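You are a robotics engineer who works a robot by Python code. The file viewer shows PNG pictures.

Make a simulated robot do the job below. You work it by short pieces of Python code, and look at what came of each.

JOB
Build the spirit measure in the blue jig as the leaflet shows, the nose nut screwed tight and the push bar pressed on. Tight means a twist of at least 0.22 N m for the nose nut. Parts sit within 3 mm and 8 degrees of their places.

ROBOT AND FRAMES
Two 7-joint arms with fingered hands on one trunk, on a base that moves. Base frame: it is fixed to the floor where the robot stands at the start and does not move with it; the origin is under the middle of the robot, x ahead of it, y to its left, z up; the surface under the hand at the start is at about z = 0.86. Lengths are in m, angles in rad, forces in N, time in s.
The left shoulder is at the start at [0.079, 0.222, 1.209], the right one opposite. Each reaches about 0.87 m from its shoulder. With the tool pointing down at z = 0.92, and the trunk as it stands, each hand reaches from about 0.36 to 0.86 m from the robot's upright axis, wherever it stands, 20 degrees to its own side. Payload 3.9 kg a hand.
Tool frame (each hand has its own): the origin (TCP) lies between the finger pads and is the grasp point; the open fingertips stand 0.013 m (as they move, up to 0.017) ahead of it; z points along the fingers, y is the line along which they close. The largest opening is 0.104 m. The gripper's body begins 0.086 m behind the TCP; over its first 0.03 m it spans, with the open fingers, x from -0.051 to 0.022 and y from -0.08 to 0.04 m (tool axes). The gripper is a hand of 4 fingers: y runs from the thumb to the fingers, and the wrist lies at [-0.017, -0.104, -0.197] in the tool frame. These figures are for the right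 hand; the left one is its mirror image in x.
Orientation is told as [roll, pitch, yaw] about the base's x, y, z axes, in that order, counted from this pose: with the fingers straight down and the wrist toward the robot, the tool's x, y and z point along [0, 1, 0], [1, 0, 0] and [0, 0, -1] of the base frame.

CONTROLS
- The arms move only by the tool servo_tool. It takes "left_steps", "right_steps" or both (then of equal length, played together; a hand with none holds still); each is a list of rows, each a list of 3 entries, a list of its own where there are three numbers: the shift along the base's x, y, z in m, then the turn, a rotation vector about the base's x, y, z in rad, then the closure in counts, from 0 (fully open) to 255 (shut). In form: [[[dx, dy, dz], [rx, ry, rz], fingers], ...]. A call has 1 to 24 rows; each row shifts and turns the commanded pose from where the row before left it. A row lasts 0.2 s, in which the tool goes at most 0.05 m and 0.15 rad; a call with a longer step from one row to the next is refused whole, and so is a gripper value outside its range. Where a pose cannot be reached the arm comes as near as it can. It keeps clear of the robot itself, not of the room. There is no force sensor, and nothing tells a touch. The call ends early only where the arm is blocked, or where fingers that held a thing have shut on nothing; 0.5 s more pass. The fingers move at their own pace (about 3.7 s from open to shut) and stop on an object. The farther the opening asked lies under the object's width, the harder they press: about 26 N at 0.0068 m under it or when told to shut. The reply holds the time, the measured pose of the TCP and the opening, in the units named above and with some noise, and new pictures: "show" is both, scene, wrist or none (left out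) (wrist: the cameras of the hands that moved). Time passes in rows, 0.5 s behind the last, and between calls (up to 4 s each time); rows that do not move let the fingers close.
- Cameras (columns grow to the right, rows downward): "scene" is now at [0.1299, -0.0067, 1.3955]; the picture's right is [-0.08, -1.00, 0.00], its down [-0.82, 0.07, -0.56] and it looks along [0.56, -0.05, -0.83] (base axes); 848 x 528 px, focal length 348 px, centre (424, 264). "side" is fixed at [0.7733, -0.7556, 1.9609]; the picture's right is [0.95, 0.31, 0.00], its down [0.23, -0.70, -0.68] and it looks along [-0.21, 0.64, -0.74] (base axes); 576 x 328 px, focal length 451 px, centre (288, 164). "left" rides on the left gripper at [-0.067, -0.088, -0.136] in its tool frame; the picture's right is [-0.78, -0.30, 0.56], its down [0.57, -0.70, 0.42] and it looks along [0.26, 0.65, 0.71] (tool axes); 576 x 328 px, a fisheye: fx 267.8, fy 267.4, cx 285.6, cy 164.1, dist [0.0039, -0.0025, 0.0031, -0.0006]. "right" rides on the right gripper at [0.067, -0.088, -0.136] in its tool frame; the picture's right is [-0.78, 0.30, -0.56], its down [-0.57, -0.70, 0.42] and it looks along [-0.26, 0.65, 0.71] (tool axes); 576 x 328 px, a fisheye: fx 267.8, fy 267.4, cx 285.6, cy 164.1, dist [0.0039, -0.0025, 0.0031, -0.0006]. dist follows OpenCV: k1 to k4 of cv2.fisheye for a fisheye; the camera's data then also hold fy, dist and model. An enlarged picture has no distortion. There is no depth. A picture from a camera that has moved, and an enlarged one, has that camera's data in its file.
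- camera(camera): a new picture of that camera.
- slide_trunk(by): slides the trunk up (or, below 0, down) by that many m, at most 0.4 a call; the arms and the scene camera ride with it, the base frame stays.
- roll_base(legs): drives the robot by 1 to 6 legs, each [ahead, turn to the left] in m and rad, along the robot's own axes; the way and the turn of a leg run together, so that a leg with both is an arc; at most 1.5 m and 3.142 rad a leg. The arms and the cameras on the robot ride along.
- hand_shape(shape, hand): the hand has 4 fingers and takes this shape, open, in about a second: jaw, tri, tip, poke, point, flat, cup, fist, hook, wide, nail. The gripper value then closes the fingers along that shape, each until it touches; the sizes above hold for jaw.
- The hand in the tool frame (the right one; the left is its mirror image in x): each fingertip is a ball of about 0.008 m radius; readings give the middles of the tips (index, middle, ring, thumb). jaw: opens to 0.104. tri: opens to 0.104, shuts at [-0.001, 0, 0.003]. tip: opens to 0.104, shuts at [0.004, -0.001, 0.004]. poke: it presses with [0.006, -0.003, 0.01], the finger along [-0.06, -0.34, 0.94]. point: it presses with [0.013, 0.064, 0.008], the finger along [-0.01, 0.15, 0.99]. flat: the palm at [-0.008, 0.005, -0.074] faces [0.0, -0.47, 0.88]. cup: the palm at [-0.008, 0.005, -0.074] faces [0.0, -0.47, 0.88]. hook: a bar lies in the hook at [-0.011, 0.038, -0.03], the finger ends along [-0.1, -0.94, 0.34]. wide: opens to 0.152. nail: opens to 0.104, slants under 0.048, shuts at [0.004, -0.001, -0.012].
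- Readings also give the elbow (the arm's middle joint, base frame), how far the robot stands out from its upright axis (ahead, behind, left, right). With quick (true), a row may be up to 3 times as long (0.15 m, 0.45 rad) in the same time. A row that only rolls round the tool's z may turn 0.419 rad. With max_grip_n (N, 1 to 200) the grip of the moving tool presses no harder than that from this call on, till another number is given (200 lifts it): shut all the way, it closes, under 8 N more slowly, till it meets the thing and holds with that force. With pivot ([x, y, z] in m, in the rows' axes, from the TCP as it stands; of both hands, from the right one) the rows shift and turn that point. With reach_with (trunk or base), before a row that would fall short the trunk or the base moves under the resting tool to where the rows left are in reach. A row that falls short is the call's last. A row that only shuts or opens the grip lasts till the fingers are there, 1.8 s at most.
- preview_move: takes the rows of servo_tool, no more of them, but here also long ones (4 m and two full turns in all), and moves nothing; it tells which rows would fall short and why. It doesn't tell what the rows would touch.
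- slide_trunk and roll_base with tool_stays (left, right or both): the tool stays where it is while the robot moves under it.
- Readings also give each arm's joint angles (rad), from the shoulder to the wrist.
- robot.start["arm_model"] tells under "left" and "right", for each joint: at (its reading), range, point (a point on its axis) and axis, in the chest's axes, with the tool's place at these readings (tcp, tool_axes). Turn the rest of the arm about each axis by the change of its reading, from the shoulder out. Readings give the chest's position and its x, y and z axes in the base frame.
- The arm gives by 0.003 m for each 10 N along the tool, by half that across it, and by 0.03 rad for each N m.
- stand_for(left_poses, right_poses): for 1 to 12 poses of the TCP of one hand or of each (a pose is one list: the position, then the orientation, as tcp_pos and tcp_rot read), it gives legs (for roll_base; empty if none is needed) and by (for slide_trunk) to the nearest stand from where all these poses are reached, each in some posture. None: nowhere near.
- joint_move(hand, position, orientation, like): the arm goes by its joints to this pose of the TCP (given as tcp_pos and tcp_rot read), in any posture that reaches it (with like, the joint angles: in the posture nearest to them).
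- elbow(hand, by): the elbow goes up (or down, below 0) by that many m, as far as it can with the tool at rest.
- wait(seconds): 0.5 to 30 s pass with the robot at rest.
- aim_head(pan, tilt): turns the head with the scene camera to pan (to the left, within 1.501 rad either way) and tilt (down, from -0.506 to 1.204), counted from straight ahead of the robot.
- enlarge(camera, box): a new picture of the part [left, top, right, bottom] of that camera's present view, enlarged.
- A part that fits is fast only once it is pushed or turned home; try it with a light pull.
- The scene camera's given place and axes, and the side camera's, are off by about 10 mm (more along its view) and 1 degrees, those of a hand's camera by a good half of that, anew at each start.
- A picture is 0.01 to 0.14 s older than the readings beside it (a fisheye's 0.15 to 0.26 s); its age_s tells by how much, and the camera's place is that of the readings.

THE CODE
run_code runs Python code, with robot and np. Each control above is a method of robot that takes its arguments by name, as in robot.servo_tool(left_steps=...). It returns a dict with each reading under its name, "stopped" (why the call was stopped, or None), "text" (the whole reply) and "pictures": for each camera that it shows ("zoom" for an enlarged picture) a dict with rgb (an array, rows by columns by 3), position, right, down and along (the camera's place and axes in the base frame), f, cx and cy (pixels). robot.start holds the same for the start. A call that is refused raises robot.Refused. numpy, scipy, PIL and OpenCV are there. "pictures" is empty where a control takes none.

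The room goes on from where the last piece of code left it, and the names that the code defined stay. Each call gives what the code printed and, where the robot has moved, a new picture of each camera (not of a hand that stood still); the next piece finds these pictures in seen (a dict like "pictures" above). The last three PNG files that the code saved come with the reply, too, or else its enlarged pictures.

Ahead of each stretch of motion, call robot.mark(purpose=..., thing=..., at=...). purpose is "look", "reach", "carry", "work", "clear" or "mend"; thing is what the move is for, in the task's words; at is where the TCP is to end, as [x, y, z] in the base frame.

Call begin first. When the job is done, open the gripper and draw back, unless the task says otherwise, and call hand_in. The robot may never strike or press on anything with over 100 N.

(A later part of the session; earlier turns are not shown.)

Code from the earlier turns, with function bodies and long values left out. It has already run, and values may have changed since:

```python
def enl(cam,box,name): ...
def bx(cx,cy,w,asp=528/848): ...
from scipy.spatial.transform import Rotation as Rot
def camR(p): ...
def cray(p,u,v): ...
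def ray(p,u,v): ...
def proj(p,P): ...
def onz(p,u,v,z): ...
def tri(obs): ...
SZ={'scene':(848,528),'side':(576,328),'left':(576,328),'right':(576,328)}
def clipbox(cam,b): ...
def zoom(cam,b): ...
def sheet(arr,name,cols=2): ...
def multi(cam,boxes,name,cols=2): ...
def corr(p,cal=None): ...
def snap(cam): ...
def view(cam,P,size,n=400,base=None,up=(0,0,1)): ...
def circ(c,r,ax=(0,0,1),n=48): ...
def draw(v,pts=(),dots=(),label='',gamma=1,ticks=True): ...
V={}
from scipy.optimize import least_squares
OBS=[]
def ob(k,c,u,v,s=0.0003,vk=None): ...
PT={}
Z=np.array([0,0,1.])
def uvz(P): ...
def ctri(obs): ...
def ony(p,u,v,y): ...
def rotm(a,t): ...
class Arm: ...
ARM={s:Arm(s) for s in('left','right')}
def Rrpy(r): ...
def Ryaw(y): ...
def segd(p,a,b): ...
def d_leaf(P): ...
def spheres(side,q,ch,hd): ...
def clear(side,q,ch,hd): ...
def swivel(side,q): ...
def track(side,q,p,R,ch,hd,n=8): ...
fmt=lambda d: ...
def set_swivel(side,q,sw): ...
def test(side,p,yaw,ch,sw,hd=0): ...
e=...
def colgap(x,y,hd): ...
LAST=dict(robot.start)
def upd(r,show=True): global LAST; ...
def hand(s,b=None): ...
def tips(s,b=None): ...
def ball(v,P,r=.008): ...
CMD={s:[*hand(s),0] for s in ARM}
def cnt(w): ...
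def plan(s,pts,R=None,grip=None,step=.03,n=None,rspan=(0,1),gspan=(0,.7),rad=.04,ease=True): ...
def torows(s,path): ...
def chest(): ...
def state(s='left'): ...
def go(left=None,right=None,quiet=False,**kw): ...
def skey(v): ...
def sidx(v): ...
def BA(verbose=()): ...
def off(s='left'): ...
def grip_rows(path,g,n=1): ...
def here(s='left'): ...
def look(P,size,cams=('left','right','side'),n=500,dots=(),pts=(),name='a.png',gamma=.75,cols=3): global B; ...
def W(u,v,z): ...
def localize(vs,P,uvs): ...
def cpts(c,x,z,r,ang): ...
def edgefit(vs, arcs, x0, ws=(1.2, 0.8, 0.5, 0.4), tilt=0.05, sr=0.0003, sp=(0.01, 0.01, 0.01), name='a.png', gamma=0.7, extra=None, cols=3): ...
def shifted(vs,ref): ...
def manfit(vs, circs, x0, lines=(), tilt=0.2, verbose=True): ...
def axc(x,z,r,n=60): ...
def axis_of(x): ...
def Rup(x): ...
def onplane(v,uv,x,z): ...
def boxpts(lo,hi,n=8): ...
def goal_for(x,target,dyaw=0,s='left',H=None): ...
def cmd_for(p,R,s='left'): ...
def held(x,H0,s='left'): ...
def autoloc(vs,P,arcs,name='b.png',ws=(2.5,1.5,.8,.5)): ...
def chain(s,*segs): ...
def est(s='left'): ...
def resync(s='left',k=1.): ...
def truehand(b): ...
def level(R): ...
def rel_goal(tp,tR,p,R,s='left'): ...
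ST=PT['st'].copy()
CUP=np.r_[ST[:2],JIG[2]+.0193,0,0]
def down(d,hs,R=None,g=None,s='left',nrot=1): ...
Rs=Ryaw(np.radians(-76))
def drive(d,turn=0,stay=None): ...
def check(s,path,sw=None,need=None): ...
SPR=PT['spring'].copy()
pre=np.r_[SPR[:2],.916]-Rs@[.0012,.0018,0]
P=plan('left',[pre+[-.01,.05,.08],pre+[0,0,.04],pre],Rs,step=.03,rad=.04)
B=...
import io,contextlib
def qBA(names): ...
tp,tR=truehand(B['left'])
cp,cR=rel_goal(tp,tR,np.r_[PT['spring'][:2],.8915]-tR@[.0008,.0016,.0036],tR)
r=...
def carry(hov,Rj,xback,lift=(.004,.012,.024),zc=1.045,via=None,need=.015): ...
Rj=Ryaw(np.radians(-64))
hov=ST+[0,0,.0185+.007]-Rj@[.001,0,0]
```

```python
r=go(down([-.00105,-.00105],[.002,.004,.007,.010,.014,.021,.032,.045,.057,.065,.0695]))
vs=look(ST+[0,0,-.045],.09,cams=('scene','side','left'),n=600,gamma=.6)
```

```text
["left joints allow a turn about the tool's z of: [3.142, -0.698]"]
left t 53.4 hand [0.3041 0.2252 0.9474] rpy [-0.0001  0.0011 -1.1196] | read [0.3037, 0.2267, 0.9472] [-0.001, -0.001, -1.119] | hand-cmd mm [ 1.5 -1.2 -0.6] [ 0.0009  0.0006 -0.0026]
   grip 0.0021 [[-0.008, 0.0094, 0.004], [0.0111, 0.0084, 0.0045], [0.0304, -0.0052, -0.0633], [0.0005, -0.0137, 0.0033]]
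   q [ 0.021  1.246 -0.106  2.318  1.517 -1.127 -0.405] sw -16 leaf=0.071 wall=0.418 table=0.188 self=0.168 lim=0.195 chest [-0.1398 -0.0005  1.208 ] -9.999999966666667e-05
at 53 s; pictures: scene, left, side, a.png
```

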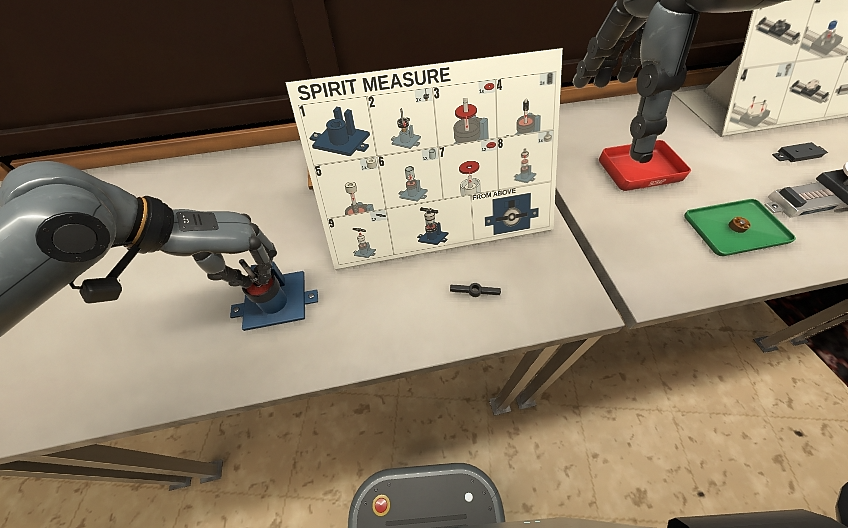

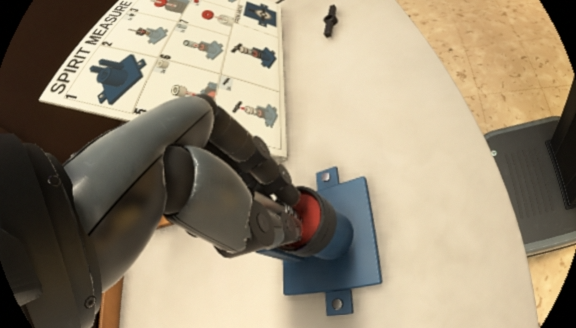

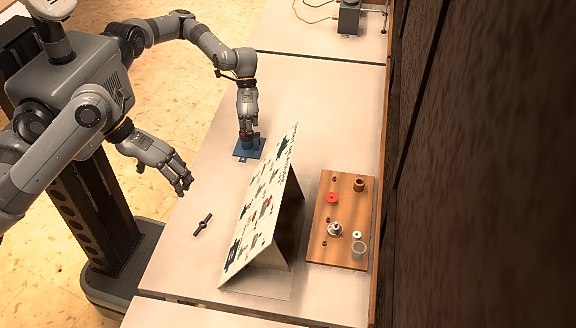

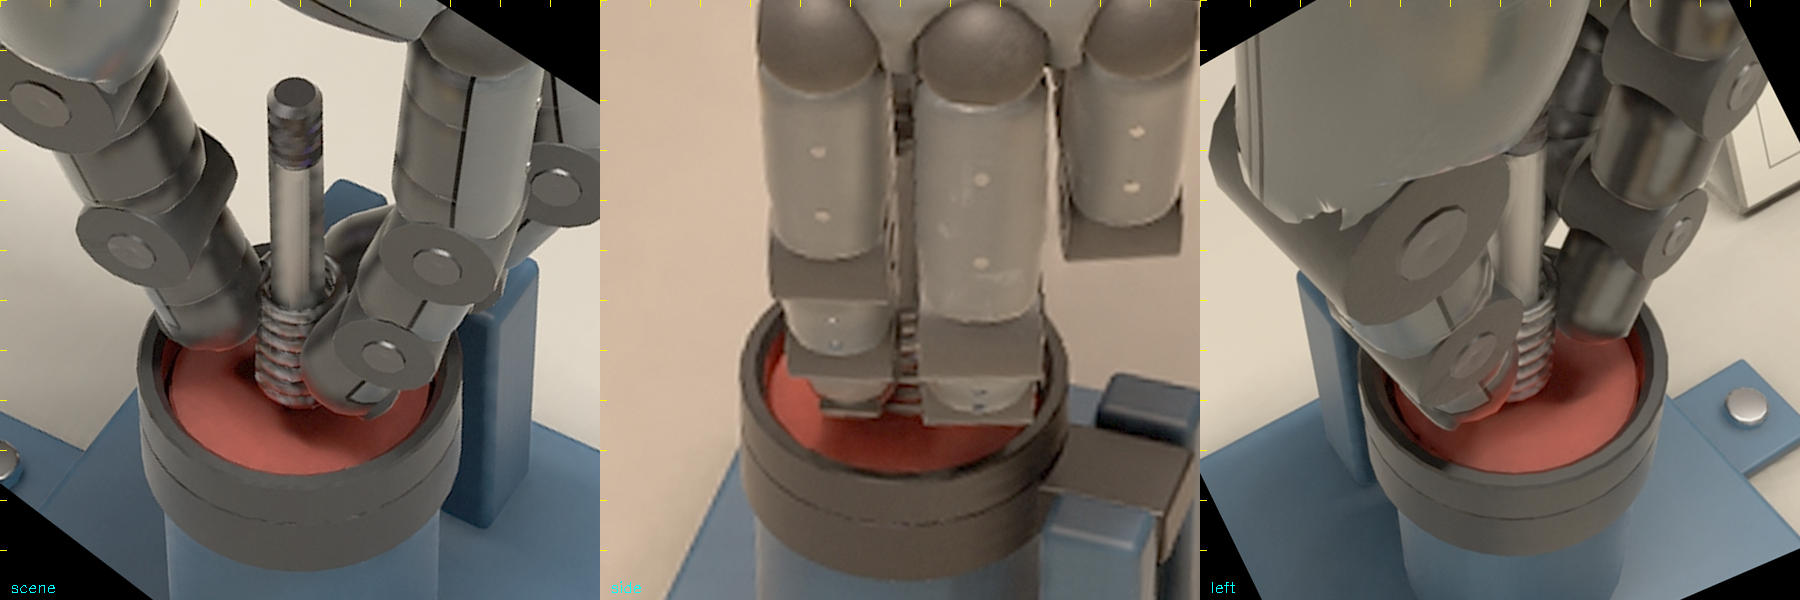

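```python
p0,R0_,_=CMD['left']
Rs=Ryaw(np.radians(-71))
out=[.43,.262,1.03]
P=chain('left',lambda:[(p0,R0_,cnt(.022))],lambda:plan('left',[p0+[0,0,.085],out],Rs,0,step=.035,rspan=(.4,1),gspan=(.15,1),rad=.03))
ok=check('left',P)
robot.mark(purpose='clear',thing='spring',at=out)
if ok: r=go(P)
vs=look(CUP[:3]+[0,0,.015],.09,cams=('scene','side','left'),n=500,gamma=.7)
WH=PT['white'].copy()
for X in(.11,.13,.15):
  for sw in(None,10):
    q=np.array(LAST['left_joint angles']);ch=np.array([X,0,1.208])
    if sw is not None: q,_=set_swivel('left',q,sw); e=ARM['left'].fk(q)[2][3][2]+1.208
    o=[]
    for p,R in[(np.r_[WH[:2],.89]-Rs@[0,.04,0],Rs),(np.r_[PT['glass'][:2],.914],Ryaw(np.radians(-78))),(np.r_[PT['nut'][:2],.89],Ryaw(np.radians(-95)))]:
        q1,ok=track('left',q,p,R,ch,0,n=12);o.append((ok,round(swivel('left',q1)),round(clear('left',q1,ch,0)['leaf'],3)))
    print(X,sw,o,None if sw is None else e-LAST['left_elbow'][2])
```

```text
left 8 rows; min leaf=0.053 wall=0.290 table=0.189 self=0.165 lim=0.169 | end leaf=0.053 wall=0.290 table=0.208 self=0.264 lim=0.578 sw -24 [ 0.64  1.13 -0.31  1.77  1.72 -1.43 -0.65] every row is in reach
["left joints allow a turn about the tool's z of: [2.443, -3.316]"]
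left t 56.3 hand [0.4319 0.2613 1.028 ] rpy [-0.0021 -0.0009 -1.2348] | read [0.4306, 0.2622, 1.0275] [-0.005, -0.003, -1.235] | hand-cmd mm [ 1.9 -0.7 -2. ] [-0.0016  0.0017  0.0044]
   grip 0.0965 [[-0.0127, 0.0579, 0.0029], [0.0106, 0.0593, 0.0036], [0.0299, -0.0074, -0.054], [0.0, -0.0605, 0.0011]]
   q [ 0.628  1.108 -0.297  1.768  1.703 -1.442 -0.651] sw -26 leaf=0.053 wall=0.290 table=0.203 self=0.264 lim=0.565 chest [-0.1396 -0.0005  1.208 ] -0.0001999999973333334
0.11 None [(True, -34, np.float64(0.031)), (True, -35, np.float64(-0.02)), (True, -34, np.float64(0.007))] None
0.11 10 [(True, 4, np.float64(0.055)), (True, 0, np.float64(0.009)), (True, 0, np.float64(0.033))] 0.12701493821433196
0.13 None [(True, -34, np.float64(0.038)), (True, -35, np.float64(-0.005)), (True, -34, np.float64(0.015))] None
0.13 10 [(True, 4, np.float64(0.064)), (True, 1, np.float64(0.027)), (True, 1, np.float64(0.043))] 0.12701493821433196
0.15 None [(True, -34, np.float64(0.044)), (True, -35, np.float64(0.008)), (True, -34, np.float64(0.023))] None
0.15 10 [(True, 4, np.float64(0.064)), (True, 1, np.float64(0.042)), (True, 1, np.float64(0.05))] 0.12701493821433196
at 60 s; pictures: scene, left, side, a.png
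```

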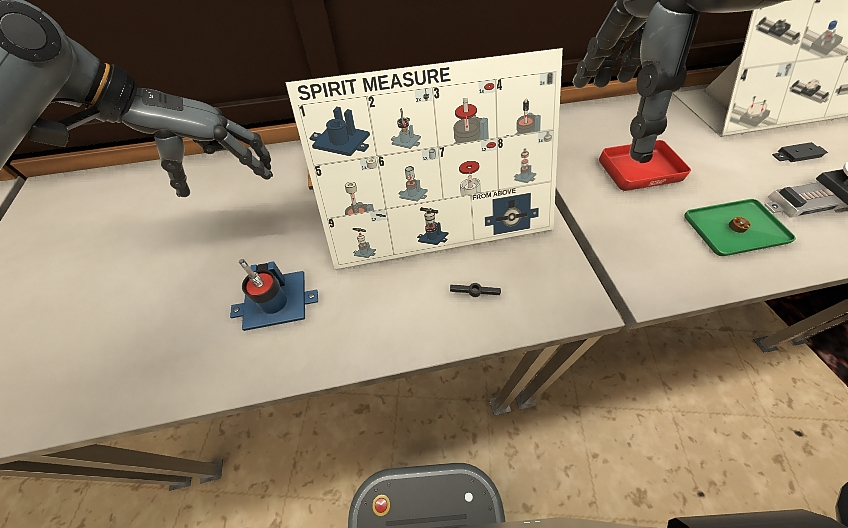

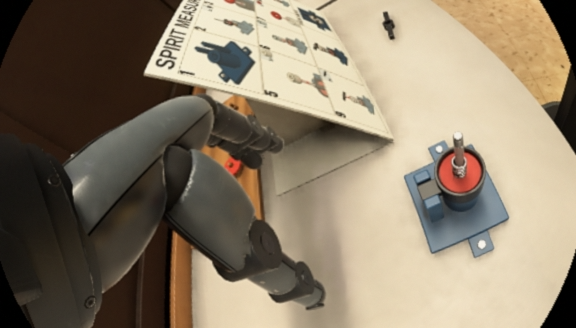

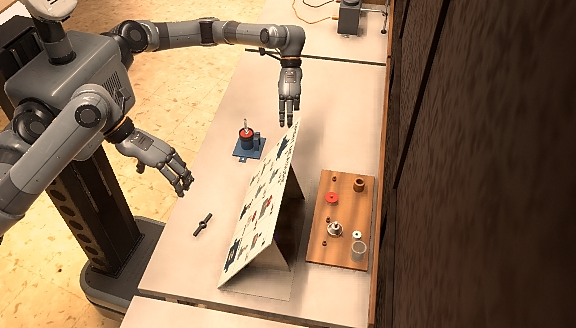

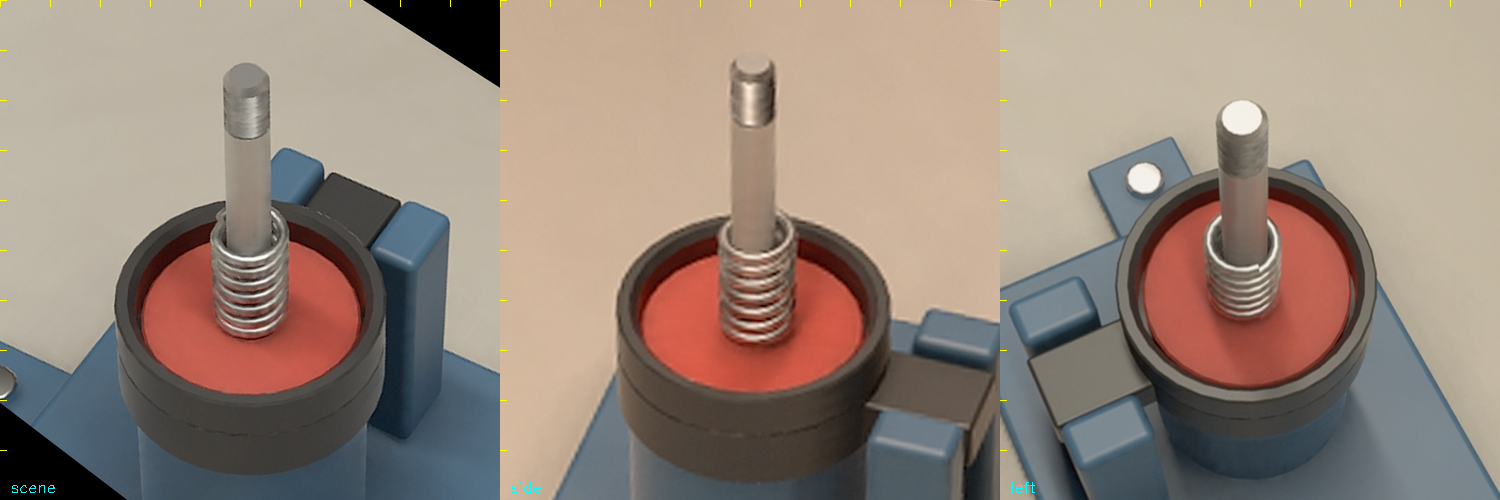

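```python
gW=np.r_[WH[:2],.8905]-Rs@[0,.0405,0]
robot.mark(purpose='reach',thing='white piston',at=gW.tolist())
r=upd(robot.elbow(hand='left',by=.14),False);print(r['stopped'],[l for l in r['text'].split('\n') if l.split(':')[0] not in robot.start]);state()
r=drive(.25)
pre=gW+[0,0,.03]
P=plan('left',[pre+[-.01,.05,.07],pre+[0,0,.035],pre],Rs,step=.03,rad=.04)
if not r['stopped'] and check('left',P):
    r=go(P)
    B={c:snap(c) for c in SZ};ims=[]
    for k in ['w2','white','nut','glass']:
        V[k+'_d','left']=v=view('left',PT[k],.06,base=B['left']); ims.append(draw(v,pts=[PT[k]],label=k,gamma=.8))
    sheet(ims,'b.png',4)
    T=tips('left',B['left'])
    vs=[view(c,WH+[0,-.02,.02],.13,base=B[c],n=600) for c in('side','right','left')]
    sheet([draw(v,gamma=.7,dots=[ball(v,t,.0075) for t in T[[0,1,3]]]+[circ(PT['glass'],.02)]) for v in vs],'a.png',3)
```

```text
None []
left t 62.9 hand [0.4312 0.262  1.0296] rpy [-0.0035 -0.0017 -1.2431] | read [0.4302, 0.2626, 1.028] [-0.003, -0.003, -1.244] | hand-cmd mm [ 1.2 -0.  -0.4] [-0.0027  0.0028 -0.004 ]
   grip 0.0965 [[-0.0127, 0.0579, 0.0029], [0.0106, 0.0593, 0.0036], [0.0299, -0.0074, -0.054], [0.0, -0.0605, 0.0011]]
   q [ 1.25   1.484 -1.192  1.763  2.189 -1.035 -0.827] sw 12 leaf=0.052 wall=0.290 table=0.307 self=0.266 lim=0.673 chest [-0.1395 -0.0007  1.2083] -9.999999966666667e-05
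base [0.1089, -0.0007, -0.003] [ 0.1152 -0.0001  1.2088] 0.0003 t 66.0
left 11 rows; min leaf=0.064 wall=0.030 table=0.199 self=0.239 lim=0.695 | end leaf=0.064 wall=0.030 table=0.199 self=0.239 lim=0.887 sw 9 [ 1.33  0.86 -1.42  1.63  1.71 -0.71 -0.3 ] every row is in reach
["left joints allow a turn about the tool's z of: [1.222, -3.316]"]
left t 70.6 hand [0.723  0.015  0.9205] rpy [-0.0039 -0.0027 -1.2424] | read [0.7208, 0.0155, 0.9199] [-0.003, -0.003, -1.242] | hand-cmd mm [ 0.2 -0.5 -0. ] [-0.0038  0.0028 -0.0033]
   grip 0.0965 [[-0.0127, 0.0579, 0.0029], [0.0106, 0.0593, 0.0036], [0.0299, -0.0074, -0.054], [0.0, -0.0605, 0.0011]]
   q [ 1.326  0.85  -1.41   1.616  1.714 -0.724 -0.318] sw 8 leaf=0.062 wall=0.031 table=0.198 self=0.239 lim=0.897 chest [ 0.1129 -0.0007  1.2074] 0.00039999997866666876
at 78 s; pictures: scene, right, left, side, b.png, a.png
```

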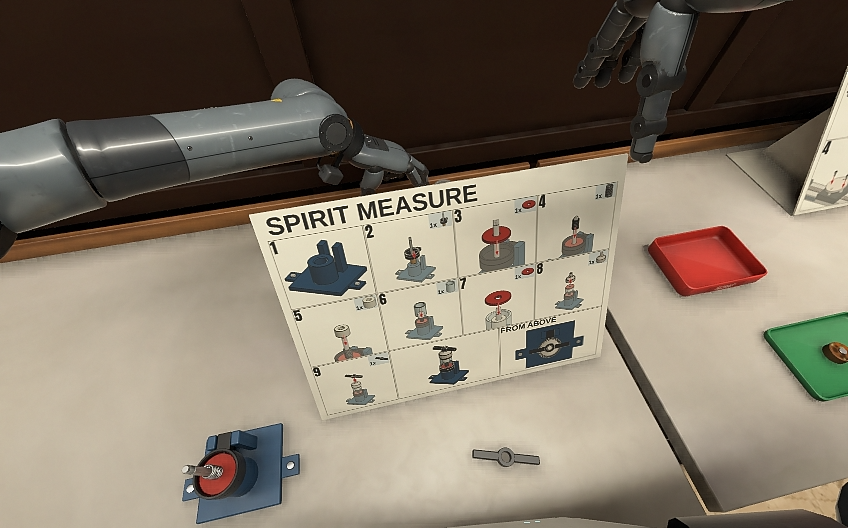

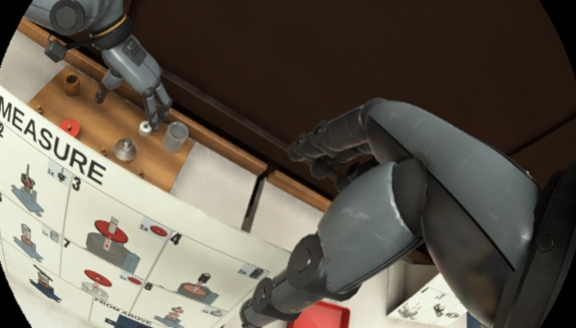

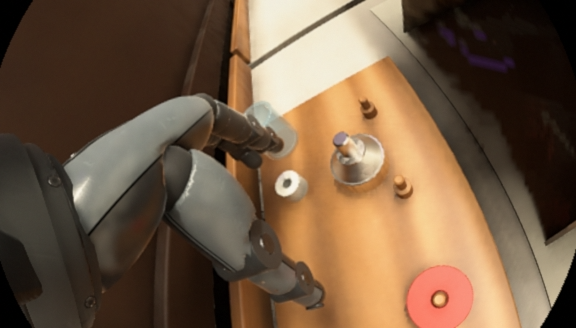

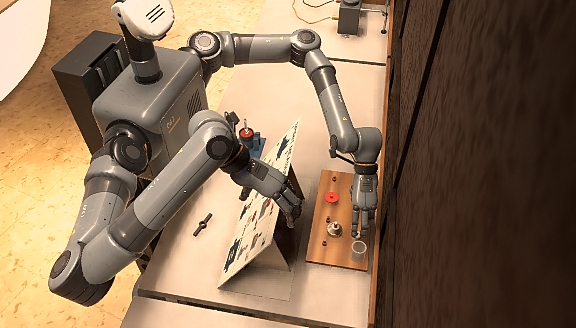

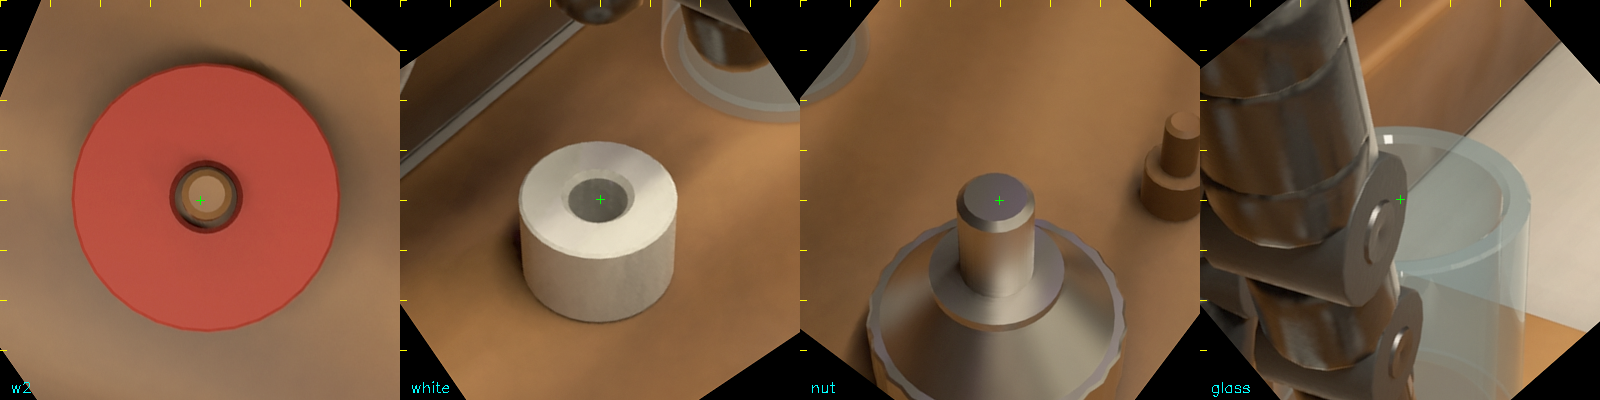

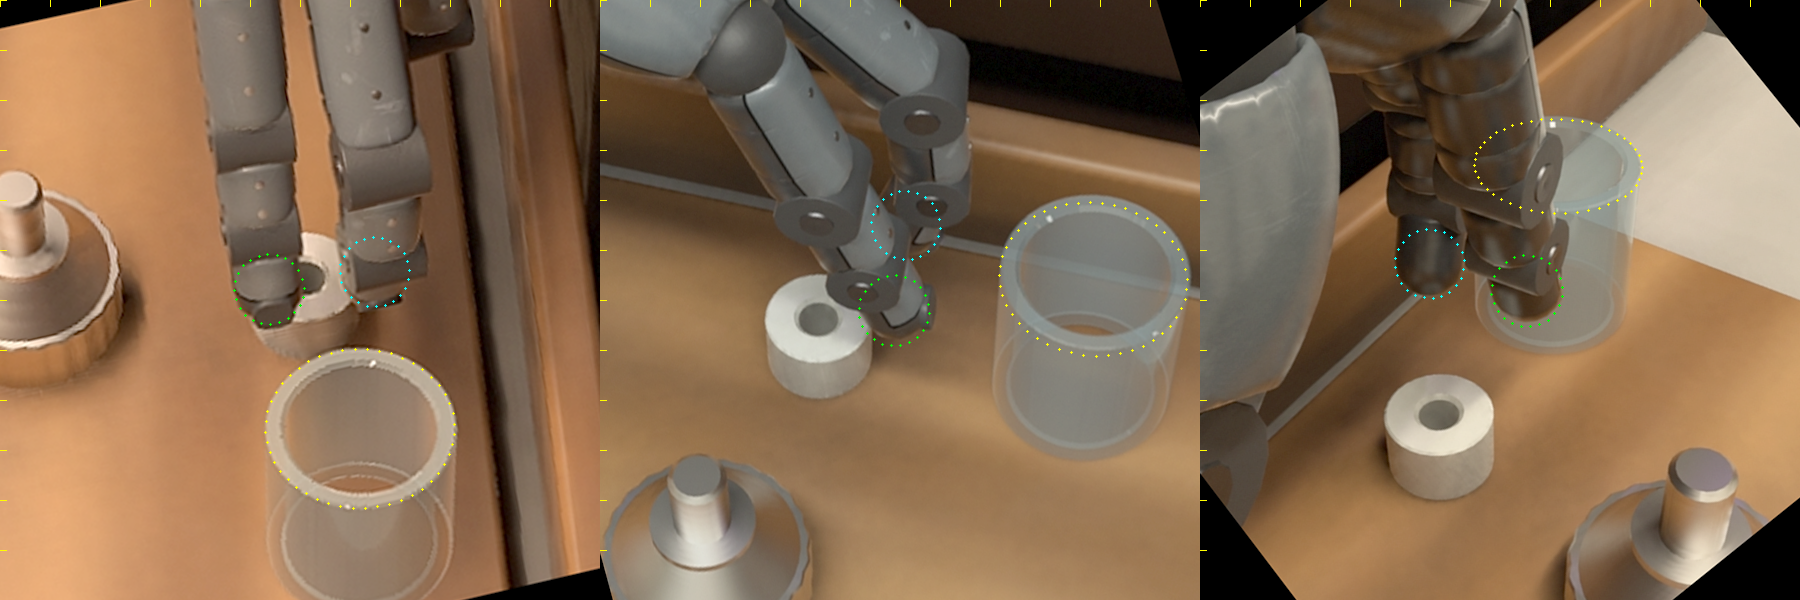

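```python
for k,u,v in [('w2',206,197),('white',598,197),('nut',996,197)]: ob(k,'left',u,v,.0002,vk=k+'_d')
def pnp(b,obs):
    # hand pose error from known points seen in its camera
    p,R=hand(b['cam'],b);rays=[(P,*ray(corr(v),u,w)) for P,v,u,w in obs]
    def res(x): return np.r_[np.concatenate([np.cross(P-x[3:]-np.cross(x[:3],P-p)-o,d) for P,o,d in rays])/.0002,x[:3]/.002,x[3:]/.001]
    s=least_squares(res,np.zeros(6),x_scale=.001);print('pnp',np.round(1000*s.x,1),'cost',round(s.cost,1));return p+s.x[3:],Rot.from_rotvec(s.x[:3]).as_matrix()@R
tp,tR=pnp(B['left'],[(PT[k],v,u,w) for k,v,u,w,s in OBS[-3:]])
print('white',tR.T@(WH-tp),'glass',tR.T@(PT['glass']-tp))
R1=level(tR)
cp,cR=rel_goal(tp,tR,np.r_[WH[:2],.8905]-R1@[-.0005,.038,0],R1)
P=grip_rows(plan('left',[cp],cR,n=5),cnt(.046),2)
r=go(P,max_grip_n=8)
vs=look(WH+[0,.015,.01],.15,cams=('left','right','side'),n=600)
```

```text
pnp [-0.1 -0.1 -0.4 -0.9  0.5  0.3] cost 0.6
white [0.0011 0.0406 0.0285] glass [-0.0039  0.1007 -0.0007]
["left joints allow a turn about the tool's z of: [1.047, -0.175]"]
left t 82.7 hand [0.7244 0.013  0.8897] rpy [-0.0029 -0.0009 -1.2433] | read [0.7241, 0.0126, 0.8888] [-0.003, -0.003, -1.242] | hand-cmd mm [-0.7 -0.5 -0.4] [-0.0056  0.005  -0.0041]
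   grip 0.0463 [[-0.0105, 0.0307, 0.0041], [0.0109, 0.0307, 0.0043], [0.0299, -0.0074, -0.054], [0.0, -0.0315, 0.0032]]
   q [ 1.281  0.805 -1.424  1.567  1.686 -0.689 -0.34 ] sw 8 leaf=0.056 wall=0.029 table=0.167 self=0.238 lim=0.946 chest [ 0.113  -0.0008  1.2073] 0.00039999997866666876
at 83 s; pictures: scene, left, side, a.png
```

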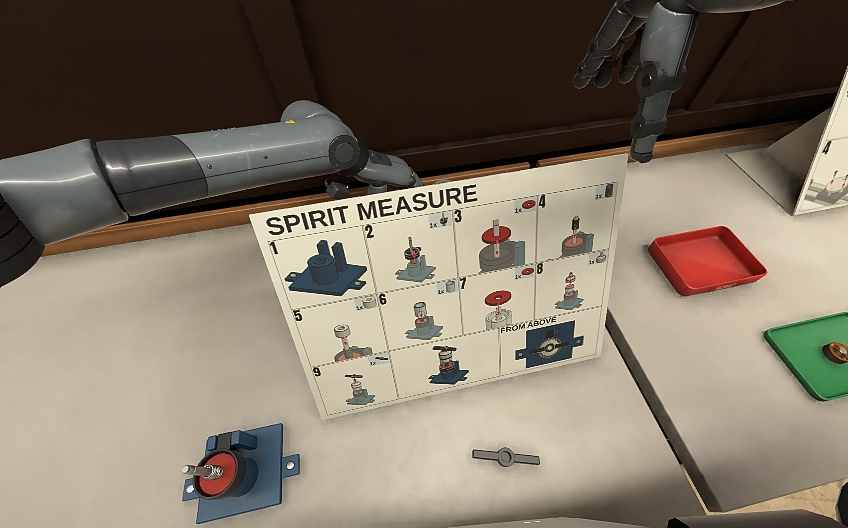

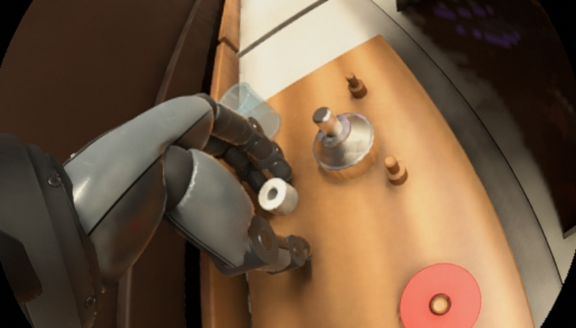

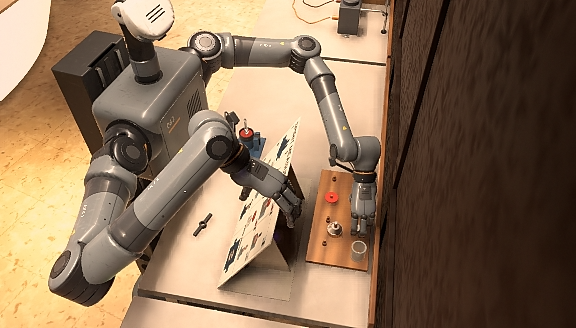

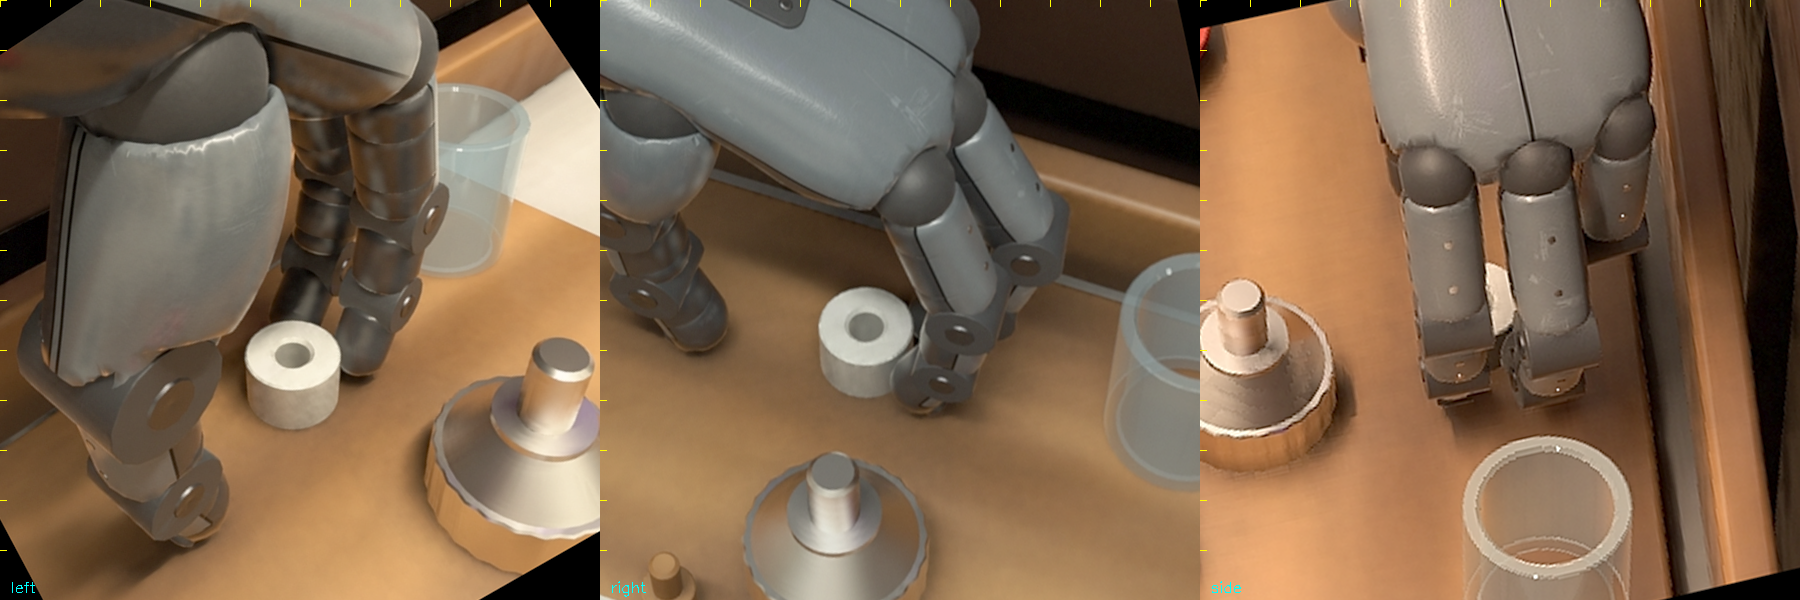

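```python
p0,R0_,_=CMD['left']
r=go([(p0,R0_,255)],max_grip_n=8)
ft=np.array(LAST['left_fingertips']);gap=ft[:2,1].mean()-ft[3,1];print(gap)
resync(k=.6)
Rj=Ryaw(np.radians(-64))
hov=ST+[0,0,.013+.008]-Rj@[.001,0,0]
if .029<gap<.039:
    robot.mark(purpose='carry',thing='white piston, onto the stem',at=[*ST[:2],.965])
    if carry(hov,Rj,-.15,zc=1.04):
        vs=look(ST+[0,0,.008],.065,cams=('scene','side','left'),n=600,pts=[ST])
```

```text
["left joints allow a turn about the tool's z of: [1.047, -0.175]"]
left t 84.8 hand [0.7228 0.0127 0.89  ] rpy [ 0.0012  0.0061 -1.2433] | read [0.7243, 0.0128, 0.8887] [-0.001, 0.007, -1.242] | hand-cmd mm [-2.3 -0.8 -0.2] [ 0.0023  0.0034 -0.0041]
   grip 0.0149 [[-0.0082, 0.0128, 0.0044], [0.0114, 0.014, 0.0044], [0.0298, -0.0073, -0.0601], [-0.0002, -0.0192, 0.0034]]
   q [ 1.285  0.803 -1.429  1.567  1.677 -0.693 -0.333] sw 8 leaf=0.056 wall=0.029 table=0.167 self=0.237 lim=0.946 chest [ 0.113  -0.0007  1.2073] 0.00039999997866666876
0.0326
left 15 rows; min leaf=0.057 wall=0.029 table=0.173 self=0.187 lim=0.252 | end leaf=0.075 wall=0.142 table=0.319 self=0.187 lim=0.252 sw 18 [ 1.21  1.86 -1.18  2.26  2.17 -0.84 -0.59] every row is in reach
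["left joints allow a turn about the tool's z of: [2.967, -0.524]"]
left t 88.3 hand [0.5784 0.2499 1.0399] rpy [-0.0026 -0.0044 -1.1196] | read [0.577, 0.2498, 1.0387] [-0.001, -0.006, -1.12] | hand-cmd mm [-0.2  0.5 -0.1] [-0.0051  0.0004 -0.0026]
   grip 0.0155 [[-0.0082, 0.0128, 0.0044], [0.011, 0.0144, 0.0028], [0.0302, -0.005, -0.0639], [-0.0002, -0.0192, 0.0034]]
   q [ 1.189  1.862 -1.161  2.262  2.176 -0.833 -0.604] sw 18 leaf=0.074 wall=0.143 table=0.316 self=0.186 lim=0.251 chest [ 0.113  -0.0006  1.2078] 0.00029999999100000044
base [-0.155, 0.001, 0.005] [-0.1502  0.0001  1.2083] 0.0015 t 90.3
left 4 rows; min leaf=0.098 wall=0.407 table=0.292 self=0.173 lim=0.171 | end leaf=0.098 wall=0.418 table=0.292 self=0.173 lim=0.171 sw 18 [ 1.16  1.84 -1.19  2.34  2.05 -0.75 -0.5 ] every row is in reach
["left joints allow a turn about the tool's z of: [3.142, -0.349]"]
left t 91.7 hand [0.3006 0.2273 1.0122] rpy [-0.0028 -0.0049 -1.1205] | read [0.2999, 0.2279, 1.0117] [-0.003, -0.005, -1.122] | hand-cmd mm [-3.1 -0.1 -0.8] [-0.0056  0.0004 -0.0035]
   grip 0.0152 [[-0.0082, 0.0128, 0.0044], [0.011, 0.0139, 0.0038], [0.029, -0.0035, -0.0636], [-0.0004, -0.0179, 0.0028]]
   q [ 1.143  1.84  -1.183  2.34   2.063 -0.744 -0.517] sw 19 leaf=0.101 wall=0.421 table=0.289 self=0.173 lim=0.173 chest [-0.1527 -0.0002  1.2072] 0.0014999988750015187
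at 92 s; pictures: scene, right, left, side, a.png
```

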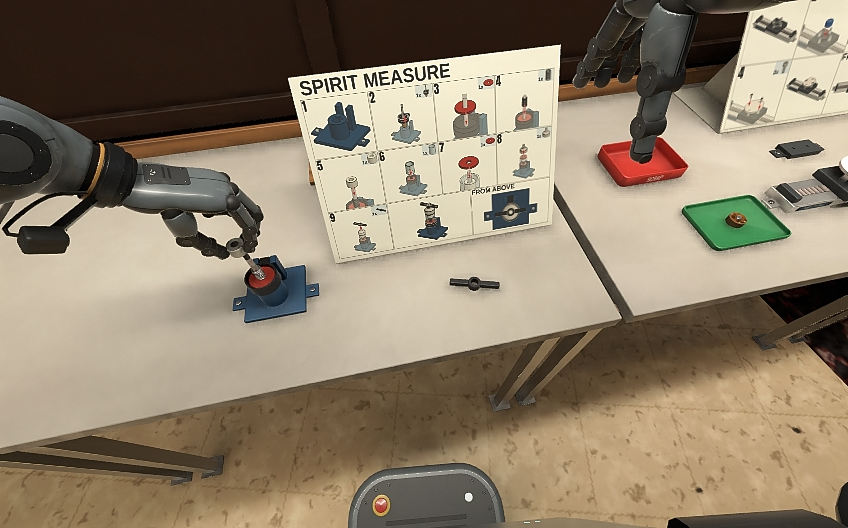

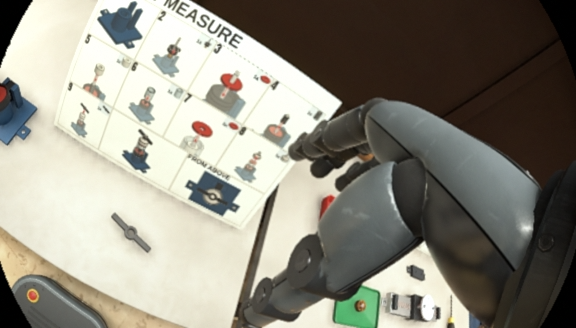

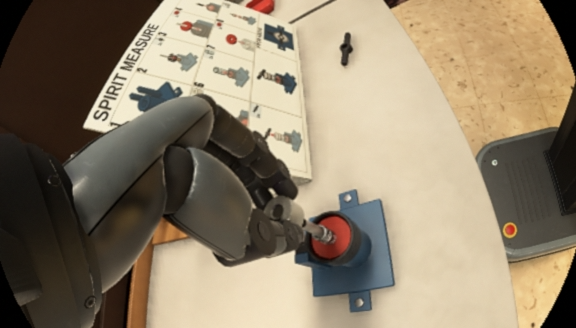

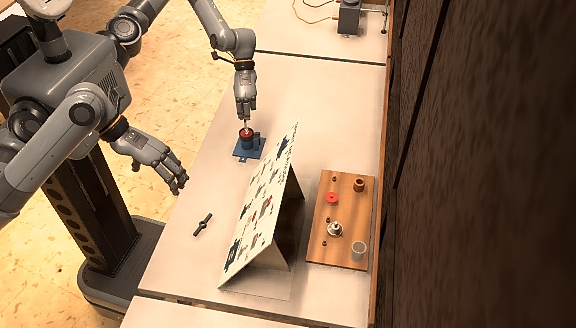

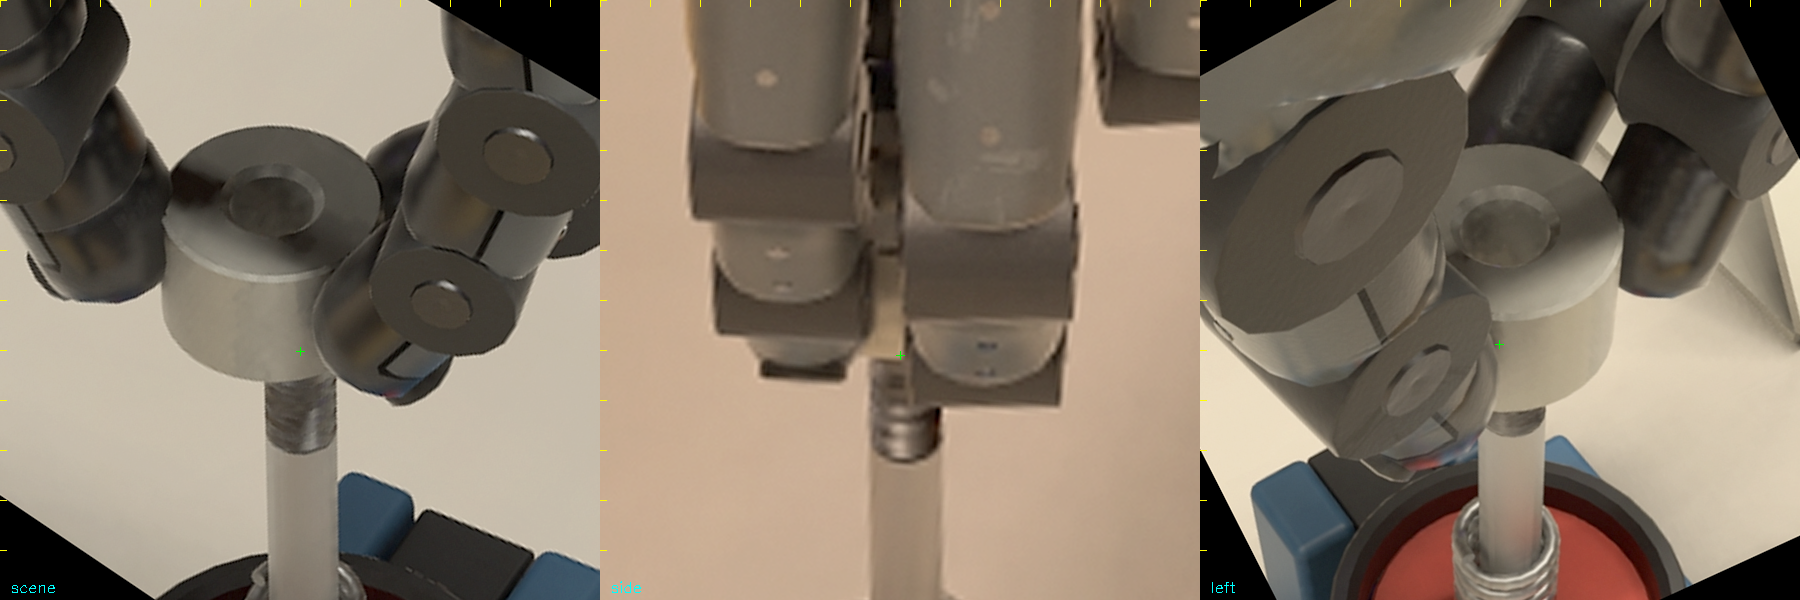

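```python
def loc_front(vs,C,r,uvs):
    out=[]
    for v,uv in zip(vs,uvs):
        out+=localize([v],cpts(corr(v),np.r_[C,0,0],0,r,np.array([0.]))[0],[uv])
    return out
RING=ST-[0,0,.0115]
lv=loc_front(vs,RING,.004,[(301,453),(306,462),(311.5,436)])
hp,hR=hand('left')
xp=manfit(lv,[(0,0,.0055,.0005,{0:[(221,199),(325,199),(273,163),(273,235)],2:[(360,226),(305,186),(305,267),(251,226)]}),
  (-.0006,.0003,.012,.0002,{0:[(163,205),(382,200),(273,126),(200,146),(346,146)],2:[(423,230),(305,143),(385,166)]}),
  (-.0152,.0004,.012,.0002,{0:[(273,381),(200,360),(163,303),(235,376)],2:[(305,411),(370,393),(414,325),(340,406)],1:[(280,359)]})],hp+[0,0,.003])
print('top',xp[:3]-ST,'bottom',xp[:3]-.0157*axis_of(xp)-ST)
sheet([draw(v,gamma=.7,dots=[axc(xp,xp[5+k],xp[8+k]) for k in range(3)]+[circ(RING,.004,n=20)]) for v in lv],'a.png',3)
xq=edgefit([lv[0],lv[2]],[(-.0007,.012,{0:[(110,250)],1:[(95,200)]}),(-.0151,.012,{0:[(-85,20)],1:[(-5,85)]})],xp[:5],ws=(.6,.4),name='b.png',cols=2)
print('top',xq[:3]-ST,'bottom',xq[:3]-.0157*axis_of(xq)-ST)
```

```text
local scene [ 0.3 -0.   0.2]
 local side [-0.7 -0.   0.3]
 local left [0.9 1.  0.2]
fit [0.3028 0.2296 1.0157] tilt [-0.0055 -0.0148] z [ -0.   -0.5 -15.3] r [ 5.48 11.8  11.98] sd [ 0.13  0.09  0.17 18.6  11.38] 
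 res [-0.   0.1  0.1 -0.1  0.  -0.2  0.1 -0.  -0.2 -0.2  0.  -0.  -0.1  0.1  0.   0.1  0.  -0.1  0.  -0.   0.1 -0.  -0.1  0.1  0. ]
top [-0.0018  0.0018  0.0237] bottom [-0.0017  0.0021  0.008 ]
fit [0.3025 0.2298 1.0156] tilt [-0.0352 -0.0148] r [11.98 12.18] sd [ 0.29  0.22  0.22 21.78 21.57] inliers 86 / 90
top [-0.0021  0.0019  0.0236] bottom [-0.0015  0.0022  0.0079]
at 92 s; pictures: a.png, b.png
```

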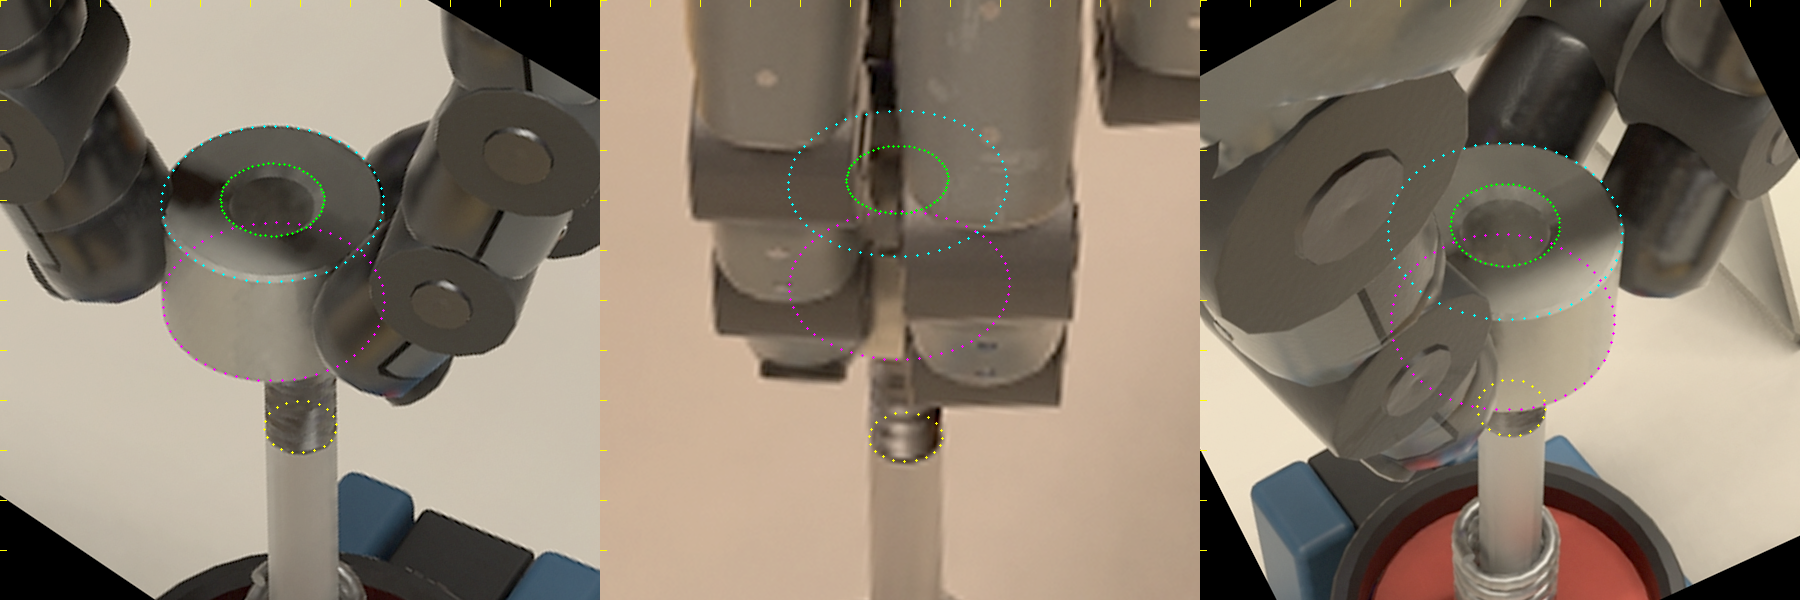

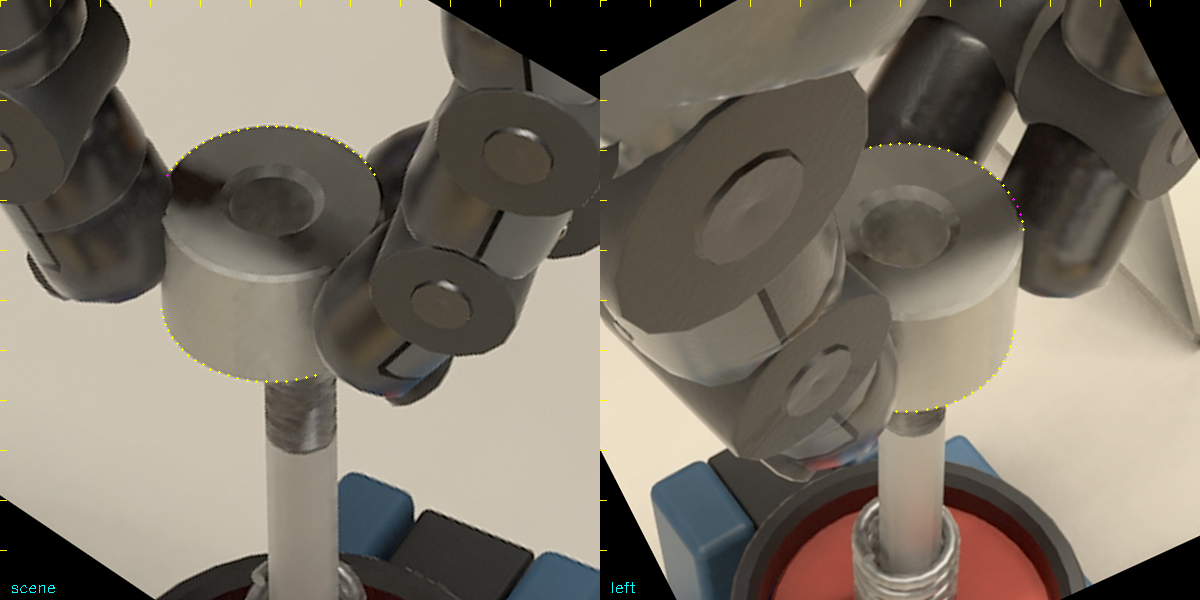

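```python
Rn=Rot.from_rotvec([-.008,.008,0]).as_matrix()@CMD['left'][1]
r=go(down([.0018,-.002],[.002,.004,.006,.009,.012,.016,.022,.031,.040,.0455,.0482],R=Rn))
vs=look(ST+[0,0,-.032],.09,cams=('scene','side','left'),n=600,gamma=.6)
```

```text
["left joints allow a turn about the tool's z of: [3.142, -0.524]"]
left t 94.4 hand [0.3035 0.2245 0.966 ] rpy [-0.0101 -0.0082 -1.1174] | read [0.3031, 0.2261, 0.9629] [-0.01, -0.006, -1.12] | hand-cmd mm [-1.9 -0.9  1.1] [-0.0038 -0.0025 -0.0004]
   grip 0.0152 [[-0.0082, 0.0128, 0.0044], [0.011, 0.0139, 0.0038], [0.029, -0.0035, -0.0636], [-0.0004, -0.0179, 0.0028]]
   q [ 1.059  1.766 -1.237  2.32   1.948 -0.654 -0.51 ] sw 19 leaf=0.077 wall=0.419 table=0.241 self=0.177 lim=0.193 chest [-0.1525 -0.0001  1.2072] 0.0014999988750015187
at 94 s; pictures: scene, left, side, a.png
```

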